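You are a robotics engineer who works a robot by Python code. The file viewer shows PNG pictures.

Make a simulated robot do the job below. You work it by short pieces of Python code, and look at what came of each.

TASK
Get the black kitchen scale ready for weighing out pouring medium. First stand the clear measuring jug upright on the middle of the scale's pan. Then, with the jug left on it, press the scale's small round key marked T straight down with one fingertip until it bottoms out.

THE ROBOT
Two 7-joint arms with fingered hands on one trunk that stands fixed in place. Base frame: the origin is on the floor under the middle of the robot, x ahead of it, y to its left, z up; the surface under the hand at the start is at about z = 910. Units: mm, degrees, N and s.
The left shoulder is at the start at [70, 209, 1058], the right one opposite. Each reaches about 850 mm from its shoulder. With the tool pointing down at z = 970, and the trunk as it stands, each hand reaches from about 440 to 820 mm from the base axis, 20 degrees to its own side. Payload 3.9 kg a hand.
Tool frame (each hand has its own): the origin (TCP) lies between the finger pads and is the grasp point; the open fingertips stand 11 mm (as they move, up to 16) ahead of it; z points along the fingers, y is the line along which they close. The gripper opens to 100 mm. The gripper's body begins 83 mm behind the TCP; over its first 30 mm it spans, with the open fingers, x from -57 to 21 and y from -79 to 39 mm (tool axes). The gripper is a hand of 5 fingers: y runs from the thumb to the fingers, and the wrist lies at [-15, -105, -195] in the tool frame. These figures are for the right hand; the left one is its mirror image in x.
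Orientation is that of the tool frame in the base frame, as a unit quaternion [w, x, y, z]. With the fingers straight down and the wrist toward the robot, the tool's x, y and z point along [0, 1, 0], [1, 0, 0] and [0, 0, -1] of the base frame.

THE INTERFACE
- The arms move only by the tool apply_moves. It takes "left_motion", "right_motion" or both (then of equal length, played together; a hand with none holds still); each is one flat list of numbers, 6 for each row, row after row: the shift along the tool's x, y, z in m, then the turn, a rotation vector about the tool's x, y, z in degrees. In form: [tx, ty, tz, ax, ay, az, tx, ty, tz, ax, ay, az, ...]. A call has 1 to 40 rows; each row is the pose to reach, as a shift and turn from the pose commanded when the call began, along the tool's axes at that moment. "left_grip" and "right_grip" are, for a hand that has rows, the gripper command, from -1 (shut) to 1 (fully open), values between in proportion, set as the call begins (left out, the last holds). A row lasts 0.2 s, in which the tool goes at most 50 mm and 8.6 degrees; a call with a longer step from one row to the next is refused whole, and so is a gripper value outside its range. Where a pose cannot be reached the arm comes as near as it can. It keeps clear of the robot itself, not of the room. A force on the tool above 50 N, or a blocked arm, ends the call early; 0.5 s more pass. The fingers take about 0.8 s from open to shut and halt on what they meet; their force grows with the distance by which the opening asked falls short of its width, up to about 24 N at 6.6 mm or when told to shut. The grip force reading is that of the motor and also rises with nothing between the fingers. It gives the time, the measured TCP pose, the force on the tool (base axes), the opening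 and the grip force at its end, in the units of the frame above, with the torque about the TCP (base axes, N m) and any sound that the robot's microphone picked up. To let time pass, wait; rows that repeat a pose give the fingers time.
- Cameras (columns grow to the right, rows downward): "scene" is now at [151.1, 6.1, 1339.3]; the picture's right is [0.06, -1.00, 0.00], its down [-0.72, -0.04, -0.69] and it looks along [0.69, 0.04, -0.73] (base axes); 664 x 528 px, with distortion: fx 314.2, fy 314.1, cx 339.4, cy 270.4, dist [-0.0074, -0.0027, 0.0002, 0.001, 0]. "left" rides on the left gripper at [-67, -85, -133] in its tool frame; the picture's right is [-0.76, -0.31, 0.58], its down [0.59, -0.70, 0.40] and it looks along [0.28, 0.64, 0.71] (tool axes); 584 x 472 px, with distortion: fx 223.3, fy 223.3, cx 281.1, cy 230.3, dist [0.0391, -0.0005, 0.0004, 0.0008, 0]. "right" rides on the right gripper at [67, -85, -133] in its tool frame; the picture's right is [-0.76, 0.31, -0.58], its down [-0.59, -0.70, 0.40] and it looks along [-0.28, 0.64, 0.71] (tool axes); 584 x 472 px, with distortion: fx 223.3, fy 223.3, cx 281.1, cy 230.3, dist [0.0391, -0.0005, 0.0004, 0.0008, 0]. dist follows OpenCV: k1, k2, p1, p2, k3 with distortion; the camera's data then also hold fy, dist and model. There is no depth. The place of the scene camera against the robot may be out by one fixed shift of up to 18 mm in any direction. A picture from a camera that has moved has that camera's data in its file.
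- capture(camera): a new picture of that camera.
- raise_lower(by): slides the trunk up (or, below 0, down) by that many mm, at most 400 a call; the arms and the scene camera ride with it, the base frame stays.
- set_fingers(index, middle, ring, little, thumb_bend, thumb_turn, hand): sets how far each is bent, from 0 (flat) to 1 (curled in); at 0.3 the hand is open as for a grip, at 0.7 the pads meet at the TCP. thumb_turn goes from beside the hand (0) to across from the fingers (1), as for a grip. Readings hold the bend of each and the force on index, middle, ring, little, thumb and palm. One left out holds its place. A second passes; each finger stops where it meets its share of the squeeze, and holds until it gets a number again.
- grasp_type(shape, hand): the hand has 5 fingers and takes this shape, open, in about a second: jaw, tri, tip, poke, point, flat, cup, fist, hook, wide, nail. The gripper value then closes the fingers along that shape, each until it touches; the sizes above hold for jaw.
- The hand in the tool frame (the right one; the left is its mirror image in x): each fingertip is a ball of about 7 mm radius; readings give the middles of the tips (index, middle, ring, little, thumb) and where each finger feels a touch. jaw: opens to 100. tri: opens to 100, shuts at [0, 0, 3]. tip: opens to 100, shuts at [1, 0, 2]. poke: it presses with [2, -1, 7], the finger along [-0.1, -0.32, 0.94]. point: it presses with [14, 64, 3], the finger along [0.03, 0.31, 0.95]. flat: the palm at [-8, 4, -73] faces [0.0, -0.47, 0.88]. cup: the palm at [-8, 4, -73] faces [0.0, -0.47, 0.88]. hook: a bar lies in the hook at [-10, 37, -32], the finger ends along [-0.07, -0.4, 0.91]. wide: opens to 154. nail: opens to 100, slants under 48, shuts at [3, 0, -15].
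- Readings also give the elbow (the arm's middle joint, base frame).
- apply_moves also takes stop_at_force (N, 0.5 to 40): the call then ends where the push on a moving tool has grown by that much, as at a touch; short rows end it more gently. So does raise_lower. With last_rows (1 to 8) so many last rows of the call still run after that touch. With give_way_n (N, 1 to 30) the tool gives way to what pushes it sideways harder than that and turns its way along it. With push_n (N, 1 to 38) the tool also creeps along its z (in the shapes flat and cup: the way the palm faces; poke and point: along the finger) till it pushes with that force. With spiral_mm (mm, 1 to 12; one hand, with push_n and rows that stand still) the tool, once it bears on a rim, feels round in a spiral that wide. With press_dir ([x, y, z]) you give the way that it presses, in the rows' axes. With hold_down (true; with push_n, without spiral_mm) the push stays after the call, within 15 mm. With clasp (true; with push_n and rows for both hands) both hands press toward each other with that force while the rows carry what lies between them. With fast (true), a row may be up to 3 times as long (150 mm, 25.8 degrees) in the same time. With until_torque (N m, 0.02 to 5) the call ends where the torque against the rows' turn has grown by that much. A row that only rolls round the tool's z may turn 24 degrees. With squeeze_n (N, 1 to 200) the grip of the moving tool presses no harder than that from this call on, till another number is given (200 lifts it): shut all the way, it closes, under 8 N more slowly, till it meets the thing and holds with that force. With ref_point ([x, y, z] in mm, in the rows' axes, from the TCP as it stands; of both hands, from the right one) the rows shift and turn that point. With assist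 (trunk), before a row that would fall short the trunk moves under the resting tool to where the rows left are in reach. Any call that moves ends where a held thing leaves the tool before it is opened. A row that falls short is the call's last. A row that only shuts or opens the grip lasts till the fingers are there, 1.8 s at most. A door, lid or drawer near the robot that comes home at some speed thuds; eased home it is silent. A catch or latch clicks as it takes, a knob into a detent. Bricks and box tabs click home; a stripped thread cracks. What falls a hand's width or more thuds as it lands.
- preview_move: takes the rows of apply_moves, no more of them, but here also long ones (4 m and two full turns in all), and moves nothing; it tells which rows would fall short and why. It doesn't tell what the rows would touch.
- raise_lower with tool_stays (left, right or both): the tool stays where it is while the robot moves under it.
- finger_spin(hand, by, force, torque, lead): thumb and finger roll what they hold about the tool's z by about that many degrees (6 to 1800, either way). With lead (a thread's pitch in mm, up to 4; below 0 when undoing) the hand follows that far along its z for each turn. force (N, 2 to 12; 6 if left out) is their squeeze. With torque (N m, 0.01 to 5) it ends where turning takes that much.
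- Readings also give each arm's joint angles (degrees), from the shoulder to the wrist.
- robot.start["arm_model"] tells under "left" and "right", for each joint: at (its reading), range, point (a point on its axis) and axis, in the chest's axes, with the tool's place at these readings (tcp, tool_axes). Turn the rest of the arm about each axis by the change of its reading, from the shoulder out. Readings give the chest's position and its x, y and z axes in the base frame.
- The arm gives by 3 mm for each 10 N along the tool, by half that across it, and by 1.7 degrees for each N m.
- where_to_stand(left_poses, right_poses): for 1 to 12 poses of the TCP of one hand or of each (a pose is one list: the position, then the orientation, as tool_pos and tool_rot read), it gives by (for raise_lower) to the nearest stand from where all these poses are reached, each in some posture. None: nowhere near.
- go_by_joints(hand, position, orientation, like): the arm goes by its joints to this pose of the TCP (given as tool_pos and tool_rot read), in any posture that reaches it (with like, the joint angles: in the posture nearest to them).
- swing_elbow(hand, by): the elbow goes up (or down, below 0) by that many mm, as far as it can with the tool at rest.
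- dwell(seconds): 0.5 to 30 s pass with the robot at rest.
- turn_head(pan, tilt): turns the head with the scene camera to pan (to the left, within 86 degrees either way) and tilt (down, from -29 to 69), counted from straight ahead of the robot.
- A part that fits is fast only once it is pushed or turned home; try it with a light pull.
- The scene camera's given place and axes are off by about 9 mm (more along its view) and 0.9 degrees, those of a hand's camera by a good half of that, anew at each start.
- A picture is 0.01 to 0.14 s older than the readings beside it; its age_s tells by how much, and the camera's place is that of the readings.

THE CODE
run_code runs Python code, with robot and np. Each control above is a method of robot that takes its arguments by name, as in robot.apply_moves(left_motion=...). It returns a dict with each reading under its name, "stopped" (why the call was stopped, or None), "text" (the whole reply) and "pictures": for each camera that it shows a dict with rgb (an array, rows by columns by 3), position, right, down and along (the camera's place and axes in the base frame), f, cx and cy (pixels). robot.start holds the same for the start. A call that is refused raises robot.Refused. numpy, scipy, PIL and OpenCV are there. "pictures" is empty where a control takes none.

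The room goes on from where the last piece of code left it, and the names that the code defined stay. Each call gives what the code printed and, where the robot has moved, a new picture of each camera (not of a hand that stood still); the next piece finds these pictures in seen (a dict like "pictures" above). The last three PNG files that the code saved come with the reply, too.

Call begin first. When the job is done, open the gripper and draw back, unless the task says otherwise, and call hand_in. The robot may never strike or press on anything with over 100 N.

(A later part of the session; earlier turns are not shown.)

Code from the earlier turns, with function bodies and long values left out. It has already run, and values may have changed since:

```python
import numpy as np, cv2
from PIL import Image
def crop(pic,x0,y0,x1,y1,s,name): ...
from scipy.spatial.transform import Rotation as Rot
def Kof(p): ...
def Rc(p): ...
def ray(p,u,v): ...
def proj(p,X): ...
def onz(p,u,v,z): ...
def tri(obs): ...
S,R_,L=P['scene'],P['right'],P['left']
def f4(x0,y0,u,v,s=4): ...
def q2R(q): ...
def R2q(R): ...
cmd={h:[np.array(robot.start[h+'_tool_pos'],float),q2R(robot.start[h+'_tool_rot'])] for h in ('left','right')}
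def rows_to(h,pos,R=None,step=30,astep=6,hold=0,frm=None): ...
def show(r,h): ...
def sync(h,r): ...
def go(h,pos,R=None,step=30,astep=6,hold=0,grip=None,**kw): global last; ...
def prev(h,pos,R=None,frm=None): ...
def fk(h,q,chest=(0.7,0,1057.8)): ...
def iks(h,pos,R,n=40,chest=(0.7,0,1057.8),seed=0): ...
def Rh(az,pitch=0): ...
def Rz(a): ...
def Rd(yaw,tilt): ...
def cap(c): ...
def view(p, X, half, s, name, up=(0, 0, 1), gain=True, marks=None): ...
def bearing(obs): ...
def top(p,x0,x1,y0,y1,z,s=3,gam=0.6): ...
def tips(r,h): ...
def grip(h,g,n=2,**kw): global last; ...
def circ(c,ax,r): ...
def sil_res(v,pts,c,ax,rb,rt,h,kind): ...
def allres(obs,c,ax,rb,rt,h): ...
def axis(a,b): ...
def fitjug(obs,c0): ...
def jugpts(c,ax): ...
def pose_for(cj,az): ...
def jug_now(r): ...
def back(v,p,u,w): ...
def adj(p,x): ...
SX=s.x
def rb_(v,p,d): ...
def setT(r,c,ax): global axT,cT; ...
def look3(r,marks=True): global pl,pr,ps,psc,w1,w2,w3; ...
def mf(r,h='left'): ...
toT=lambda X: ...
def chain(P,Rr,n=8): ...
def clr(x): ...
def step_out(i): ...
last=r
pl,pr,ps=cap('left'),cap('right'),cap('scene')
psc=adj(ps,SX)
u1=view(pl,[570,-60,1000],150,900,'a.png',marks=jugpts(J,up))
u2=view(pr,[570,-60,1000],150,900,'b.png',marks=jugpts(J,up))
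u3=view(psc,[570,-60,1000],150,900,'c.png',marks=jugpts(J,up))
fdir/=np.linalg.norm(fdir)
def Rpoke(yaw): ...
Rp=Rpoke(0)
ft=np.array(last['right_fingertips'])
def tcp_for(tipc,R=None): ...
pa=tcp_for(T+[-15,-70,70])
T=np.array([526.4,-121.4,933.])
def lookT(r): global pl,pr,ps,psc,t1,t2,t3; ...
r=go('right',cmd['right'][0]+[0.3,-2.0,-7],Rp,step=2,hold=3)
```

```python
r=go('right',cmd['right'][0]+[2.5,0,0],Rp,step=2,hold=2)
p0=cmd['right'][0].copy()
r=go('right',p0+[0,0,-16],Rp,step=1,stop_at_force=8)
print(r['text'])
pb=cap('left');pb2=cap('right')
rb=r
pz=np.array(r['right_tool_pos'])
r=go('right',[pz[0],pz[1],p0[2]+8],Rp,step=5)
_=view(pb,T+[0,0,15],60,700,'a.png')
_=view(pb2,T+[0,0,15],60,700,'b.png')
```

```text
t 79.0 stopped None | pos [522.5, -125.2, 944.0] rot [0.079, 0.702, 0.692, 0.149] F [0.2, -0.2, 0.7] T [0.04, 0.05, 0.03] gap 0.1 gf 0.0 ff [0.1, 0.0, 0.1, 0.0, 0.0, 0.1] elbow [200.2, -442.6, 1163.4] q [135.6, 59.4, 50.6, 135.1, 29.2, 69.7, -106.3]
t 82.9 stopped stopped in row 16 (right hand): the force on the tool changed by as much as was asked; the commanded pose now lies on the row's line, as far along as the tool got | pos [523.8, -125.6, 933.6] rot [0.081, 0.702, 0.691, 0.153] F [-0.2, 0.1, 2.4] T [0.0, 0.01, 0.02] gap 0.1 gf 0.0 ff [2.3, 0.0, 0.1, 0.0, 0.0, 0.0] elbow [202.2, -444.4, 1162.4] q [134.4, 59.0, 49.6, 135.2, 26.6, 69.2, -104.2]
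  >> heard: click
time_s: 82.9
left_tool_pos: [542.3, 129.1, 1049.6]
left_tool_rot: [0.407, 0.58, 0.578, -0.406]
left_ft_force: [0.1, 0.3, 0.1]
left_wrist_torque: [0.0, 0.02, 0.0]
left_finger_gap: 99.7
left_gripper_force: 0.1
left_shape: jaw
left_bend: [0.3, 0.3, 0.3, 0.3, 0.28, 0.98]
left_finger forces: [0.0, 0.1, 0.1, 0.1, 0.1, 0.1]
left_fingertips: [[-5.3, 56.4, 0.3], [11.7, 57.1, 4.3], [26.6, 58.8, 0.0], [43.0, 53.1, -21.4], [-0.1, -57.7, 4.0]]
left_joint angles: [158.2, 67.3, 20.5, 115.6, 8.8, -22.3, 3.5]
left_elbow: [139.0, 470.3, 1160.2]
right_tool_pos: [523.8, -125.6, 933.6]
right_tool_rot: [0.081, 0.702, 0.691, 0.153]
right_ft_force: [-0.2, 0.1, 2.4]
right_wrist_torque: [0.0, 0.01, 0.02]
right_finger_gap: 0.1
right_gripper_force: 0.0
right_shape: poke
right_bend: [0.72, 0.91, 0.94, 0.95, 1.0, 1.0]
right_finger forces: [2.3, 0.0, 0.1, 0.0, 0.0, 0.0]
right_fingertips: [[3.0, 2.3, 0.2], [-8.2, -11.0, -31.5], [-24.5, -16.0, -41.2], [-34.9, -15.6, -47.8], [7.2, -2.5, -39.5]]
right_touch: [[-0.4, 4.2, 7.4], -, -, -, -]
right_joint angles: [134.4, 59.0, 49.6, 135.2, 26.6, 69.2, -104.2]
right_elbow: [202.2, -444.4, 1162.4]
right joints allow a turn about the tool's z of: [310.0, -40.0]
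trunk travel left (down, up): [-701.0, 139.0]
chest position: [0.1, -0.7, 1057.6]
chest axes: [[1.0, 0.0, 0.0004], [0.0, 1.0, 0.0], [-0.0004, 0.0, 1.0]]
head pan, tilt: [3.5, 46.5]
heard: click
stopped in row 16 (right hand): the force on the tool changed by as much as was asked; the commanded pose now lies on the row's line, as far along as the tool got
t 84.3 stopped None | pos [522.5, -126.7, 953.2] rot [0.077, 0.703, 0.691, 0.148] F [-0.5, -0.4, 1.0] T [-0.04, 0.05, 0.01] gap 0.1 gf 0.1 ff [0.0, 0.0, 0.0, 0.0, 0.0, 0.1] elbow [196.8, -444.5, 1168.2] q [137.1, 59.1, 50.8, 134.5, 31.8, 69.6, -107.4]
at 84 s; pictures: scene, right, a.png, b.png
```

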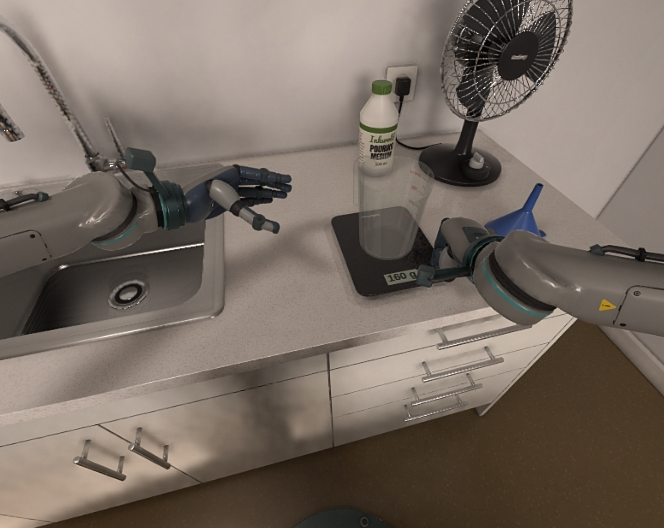

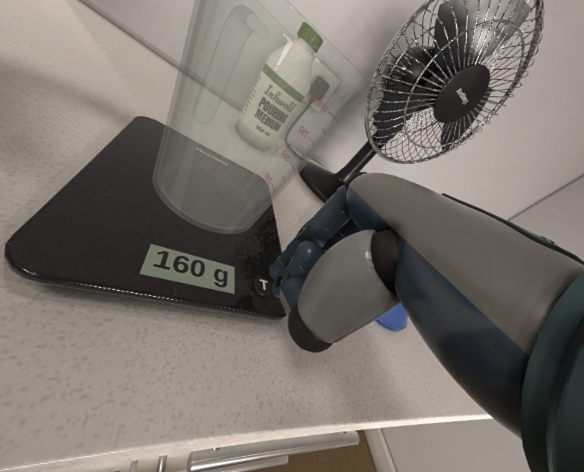

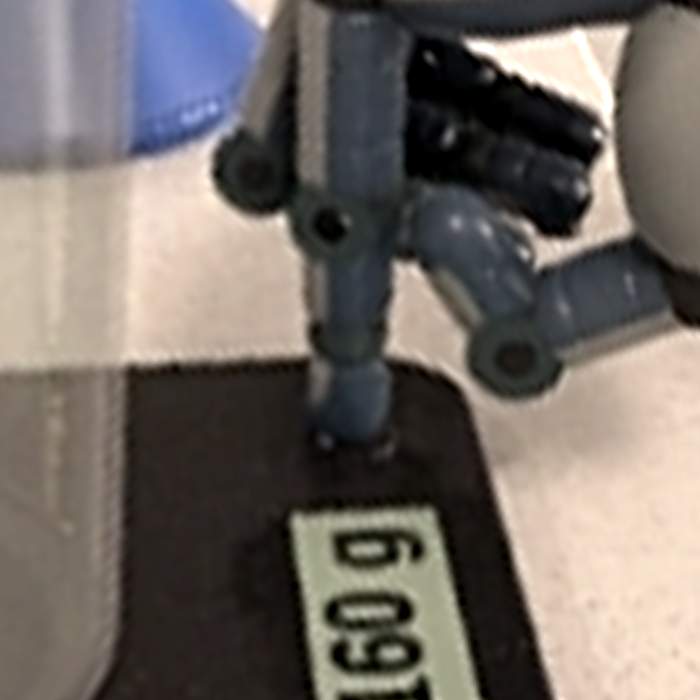

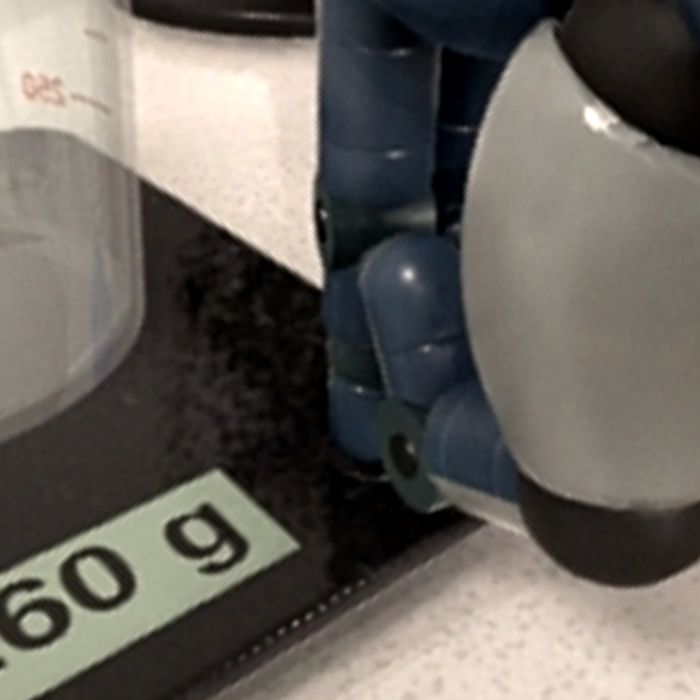

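```python
r=robot.dwell(seconds=3);show(r,'right')
lookT(r)
```

```text
t 87.3 stopped None | pos [522.7, -126.6, 953.0] rot [0.077, 0.703, 0.692, 0.148] F [-0.4, 0.4, -0.5] T [0.02, 0.0, -0.01] gap 0.1 gf 0.1 ff [0.0, 0.1, 0.1, 0.0, 0.0, 0.0] elbow [196.8, -444.5, 1168.2] q [137.0, 59.1, 50.8, 134.5, 31.8, 69.6, -107.5]
tips [[ 524.9 -123.7  953.8]
 [ 502.4 -137.5  978.5]
 [ 494.6 -154.4  984.4]
 [ 492.9 -165.4  989.7]
 [ 507.9 -123.2  990.3]]
at 87 s; pictures: scene, a.png, b.png, c.png
```

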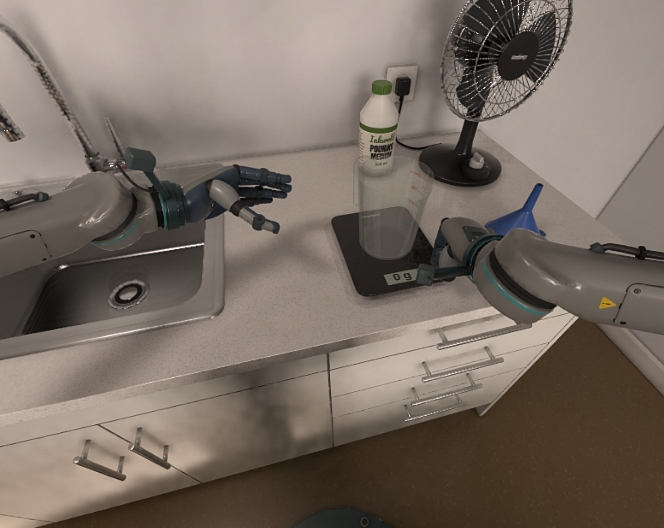

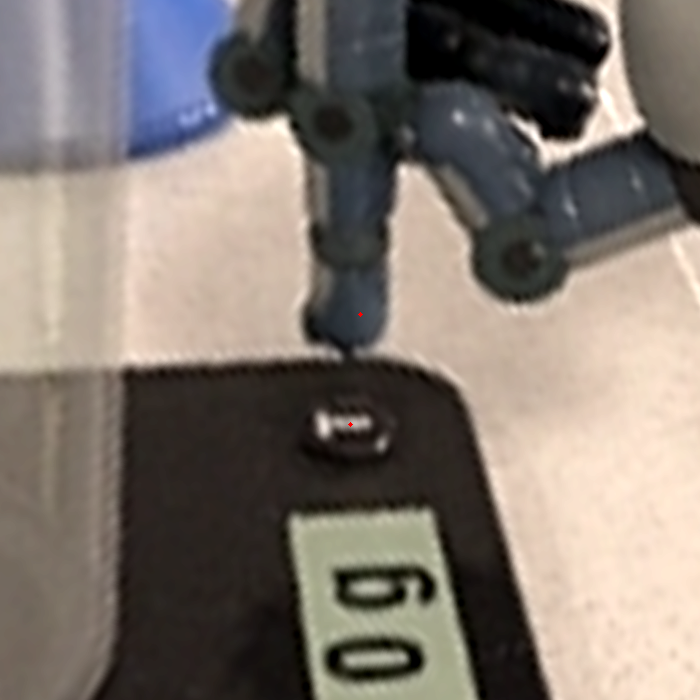

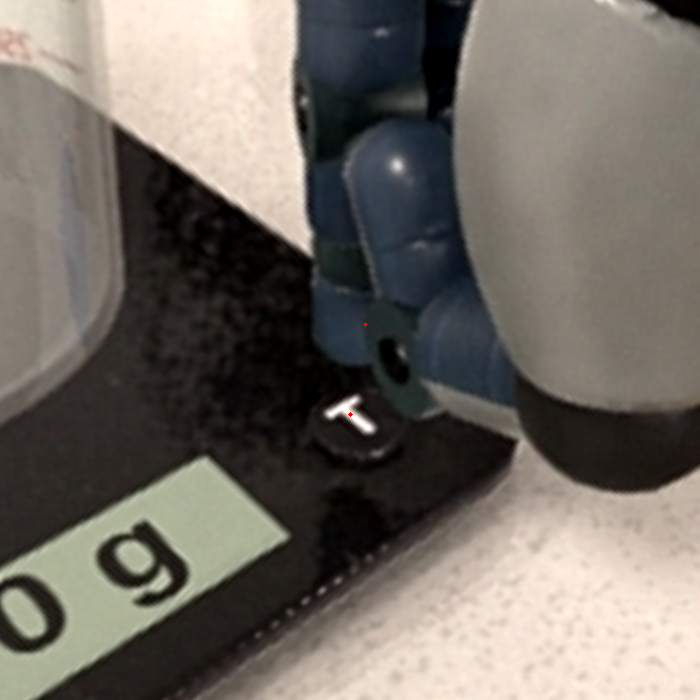

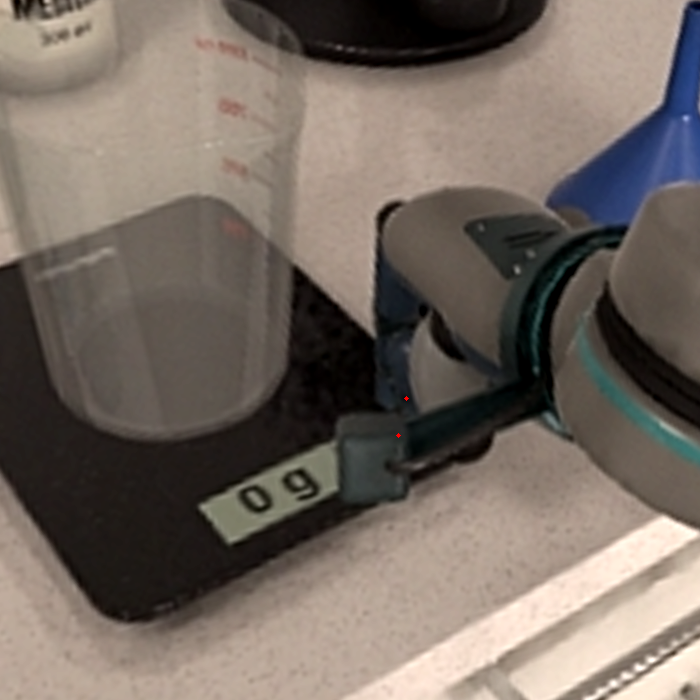

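```python
r=go('right',tcp_for(T+[-10,-50,45]),Rp,step=12)
r=go('right',[520,-230,1130],Rp,step=25)
r=robot.grasp_type(shape='jaw',hand='right');show(r,'right')
r=go('left',[540,200,1130],step=25)
r=robot.dwell(seconds=2)
pl,pr,ps=cap('left'),cap('right'),cap('scene');psc=adj(ps,SX)
_=view(psc,[590,-50,990],160,800,'a.png')
d=np.abs(ps['rgb'].astype(int)-S['rgb'].astype(int)).max(2)
Image.fromarray(np.clip(d*4,0,255).astype(np.uint8)).save('b.png')
print(r['right_finger_gap'],r['left_finger_gap'])
```

```text
t 88.6 stopped None | pos [509.7, -174.5, 976.8] rot [0.077, 0.703, 0.692, 0.148] F [-0.1, 0.4, 0.1] T [-0.01, 0.0, 0.0] gap 0.1 gf 0.0 ff [0.0, 0.1, 0.0, 0.0, 0.0, 0.0] elbow [149.6, -476.5, 1136.2] q [145.1, 72.4, 47.4, 137.5, 37.2, 69.8, -121.2]
t 90.6 stopped None | pos [521.3, -229.6, 1129.0] rot [0.077, 0.703, 0.692, 0.148] F [0.1, 0.4, 0.4] T [-0.01, -0.01, 0.02] gap 0.1 gf 0.0 ff [0.0, 0.1, 0.1, 0.0, 0.1, 0.0] elbow [127.8, -475.8, 1154.6] q [155.4, 72.3, 59.1, 120.2, 61.1, 79.9, -150.3]
t 91.5 stopped None | pos [521.2, -229.5, 1129.0] rot [0.077, 0.703, 0.692, 0.148] F [-0.3, -0.1, -0.4] T [0.02, -0.01, 0.01] gap 95.5 gf 0.0 ff [0.0, 0.1, 0.0, 0.1, 0.1, 0.0] elbow [127.8, -475.8, 1154.6] q [155.4, 72.4, 59.1, 120.2, 61.1, 79.9, -150.3]
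t 93.0 stopped None | pos [541.9, 200.1, 1129.9] rot [0.407, 0.58, 0.578, -0.406] F [-0.3, 0.4, 0.1] T [0.02, -0.01, -0.03] gap 99.7 gf 0.0 ff [0.0, 0.0, 0.1, 0.1, 0.0, 0.0] elbow [115.3, 486.6, 1140.6] q [169.4, 74.0, 21.1, 105.9, -6.3, -42.3, 31.0]
100.1 99.7
at 95 s; pictures: scene, right, left, a.png, b.png
```

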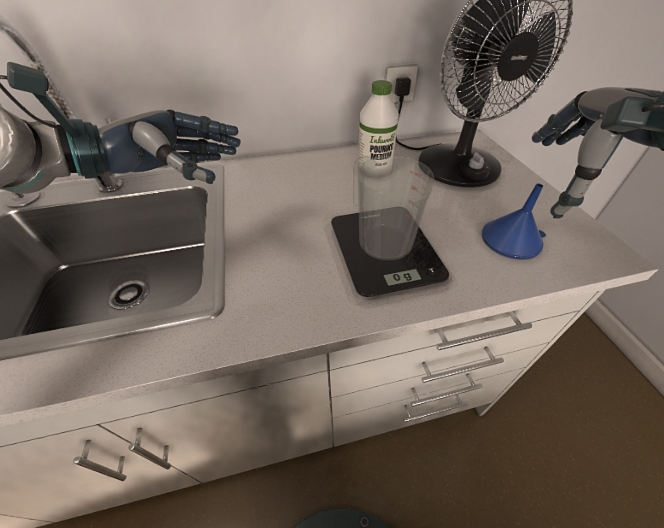

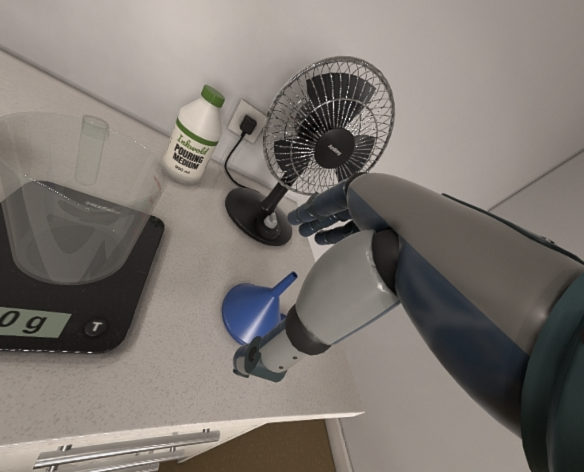

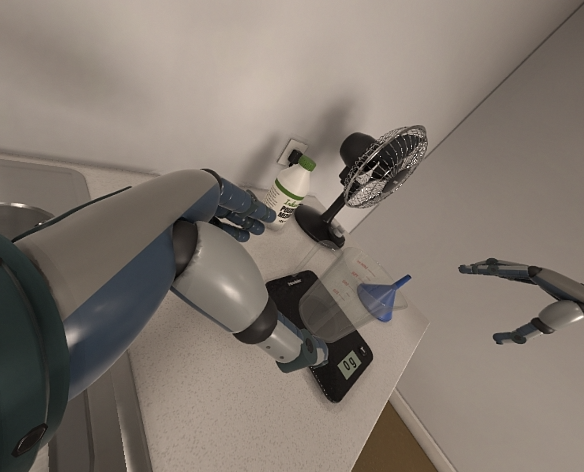

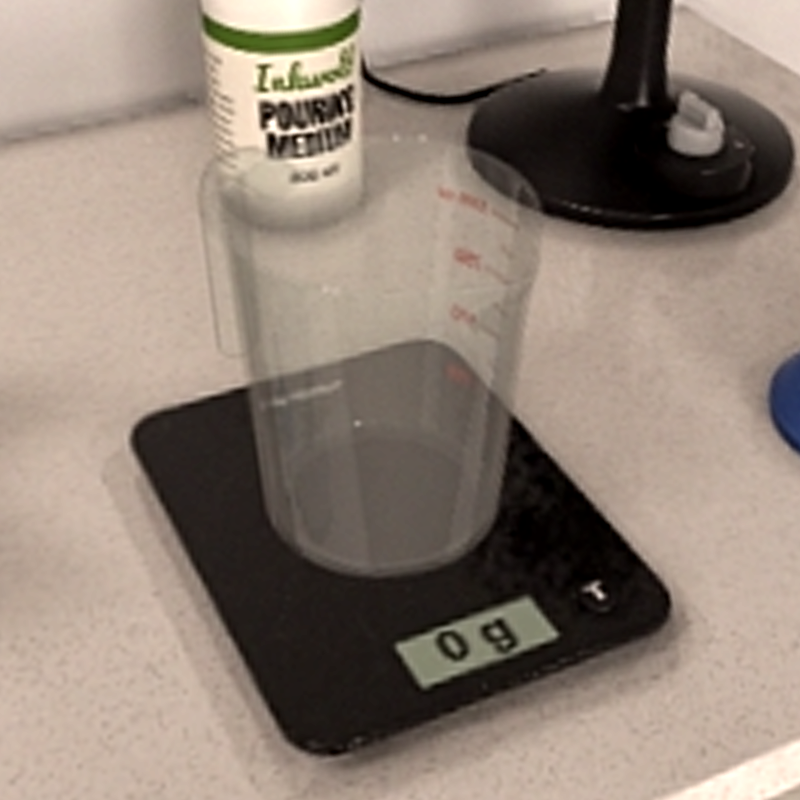

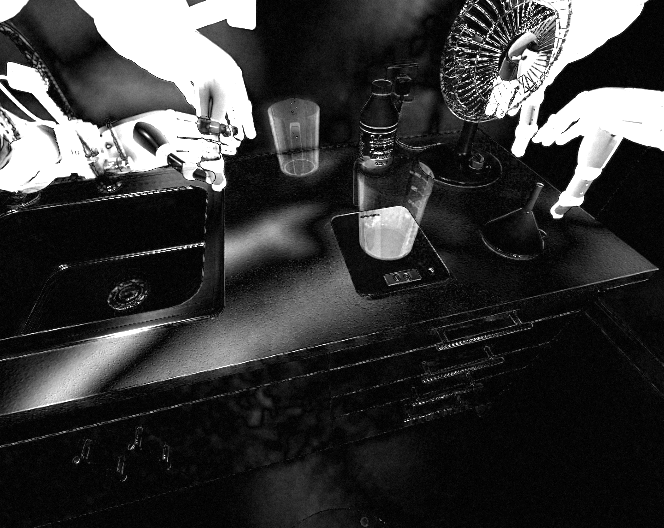

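Request:
hand_in()

```text
Handed in.
```

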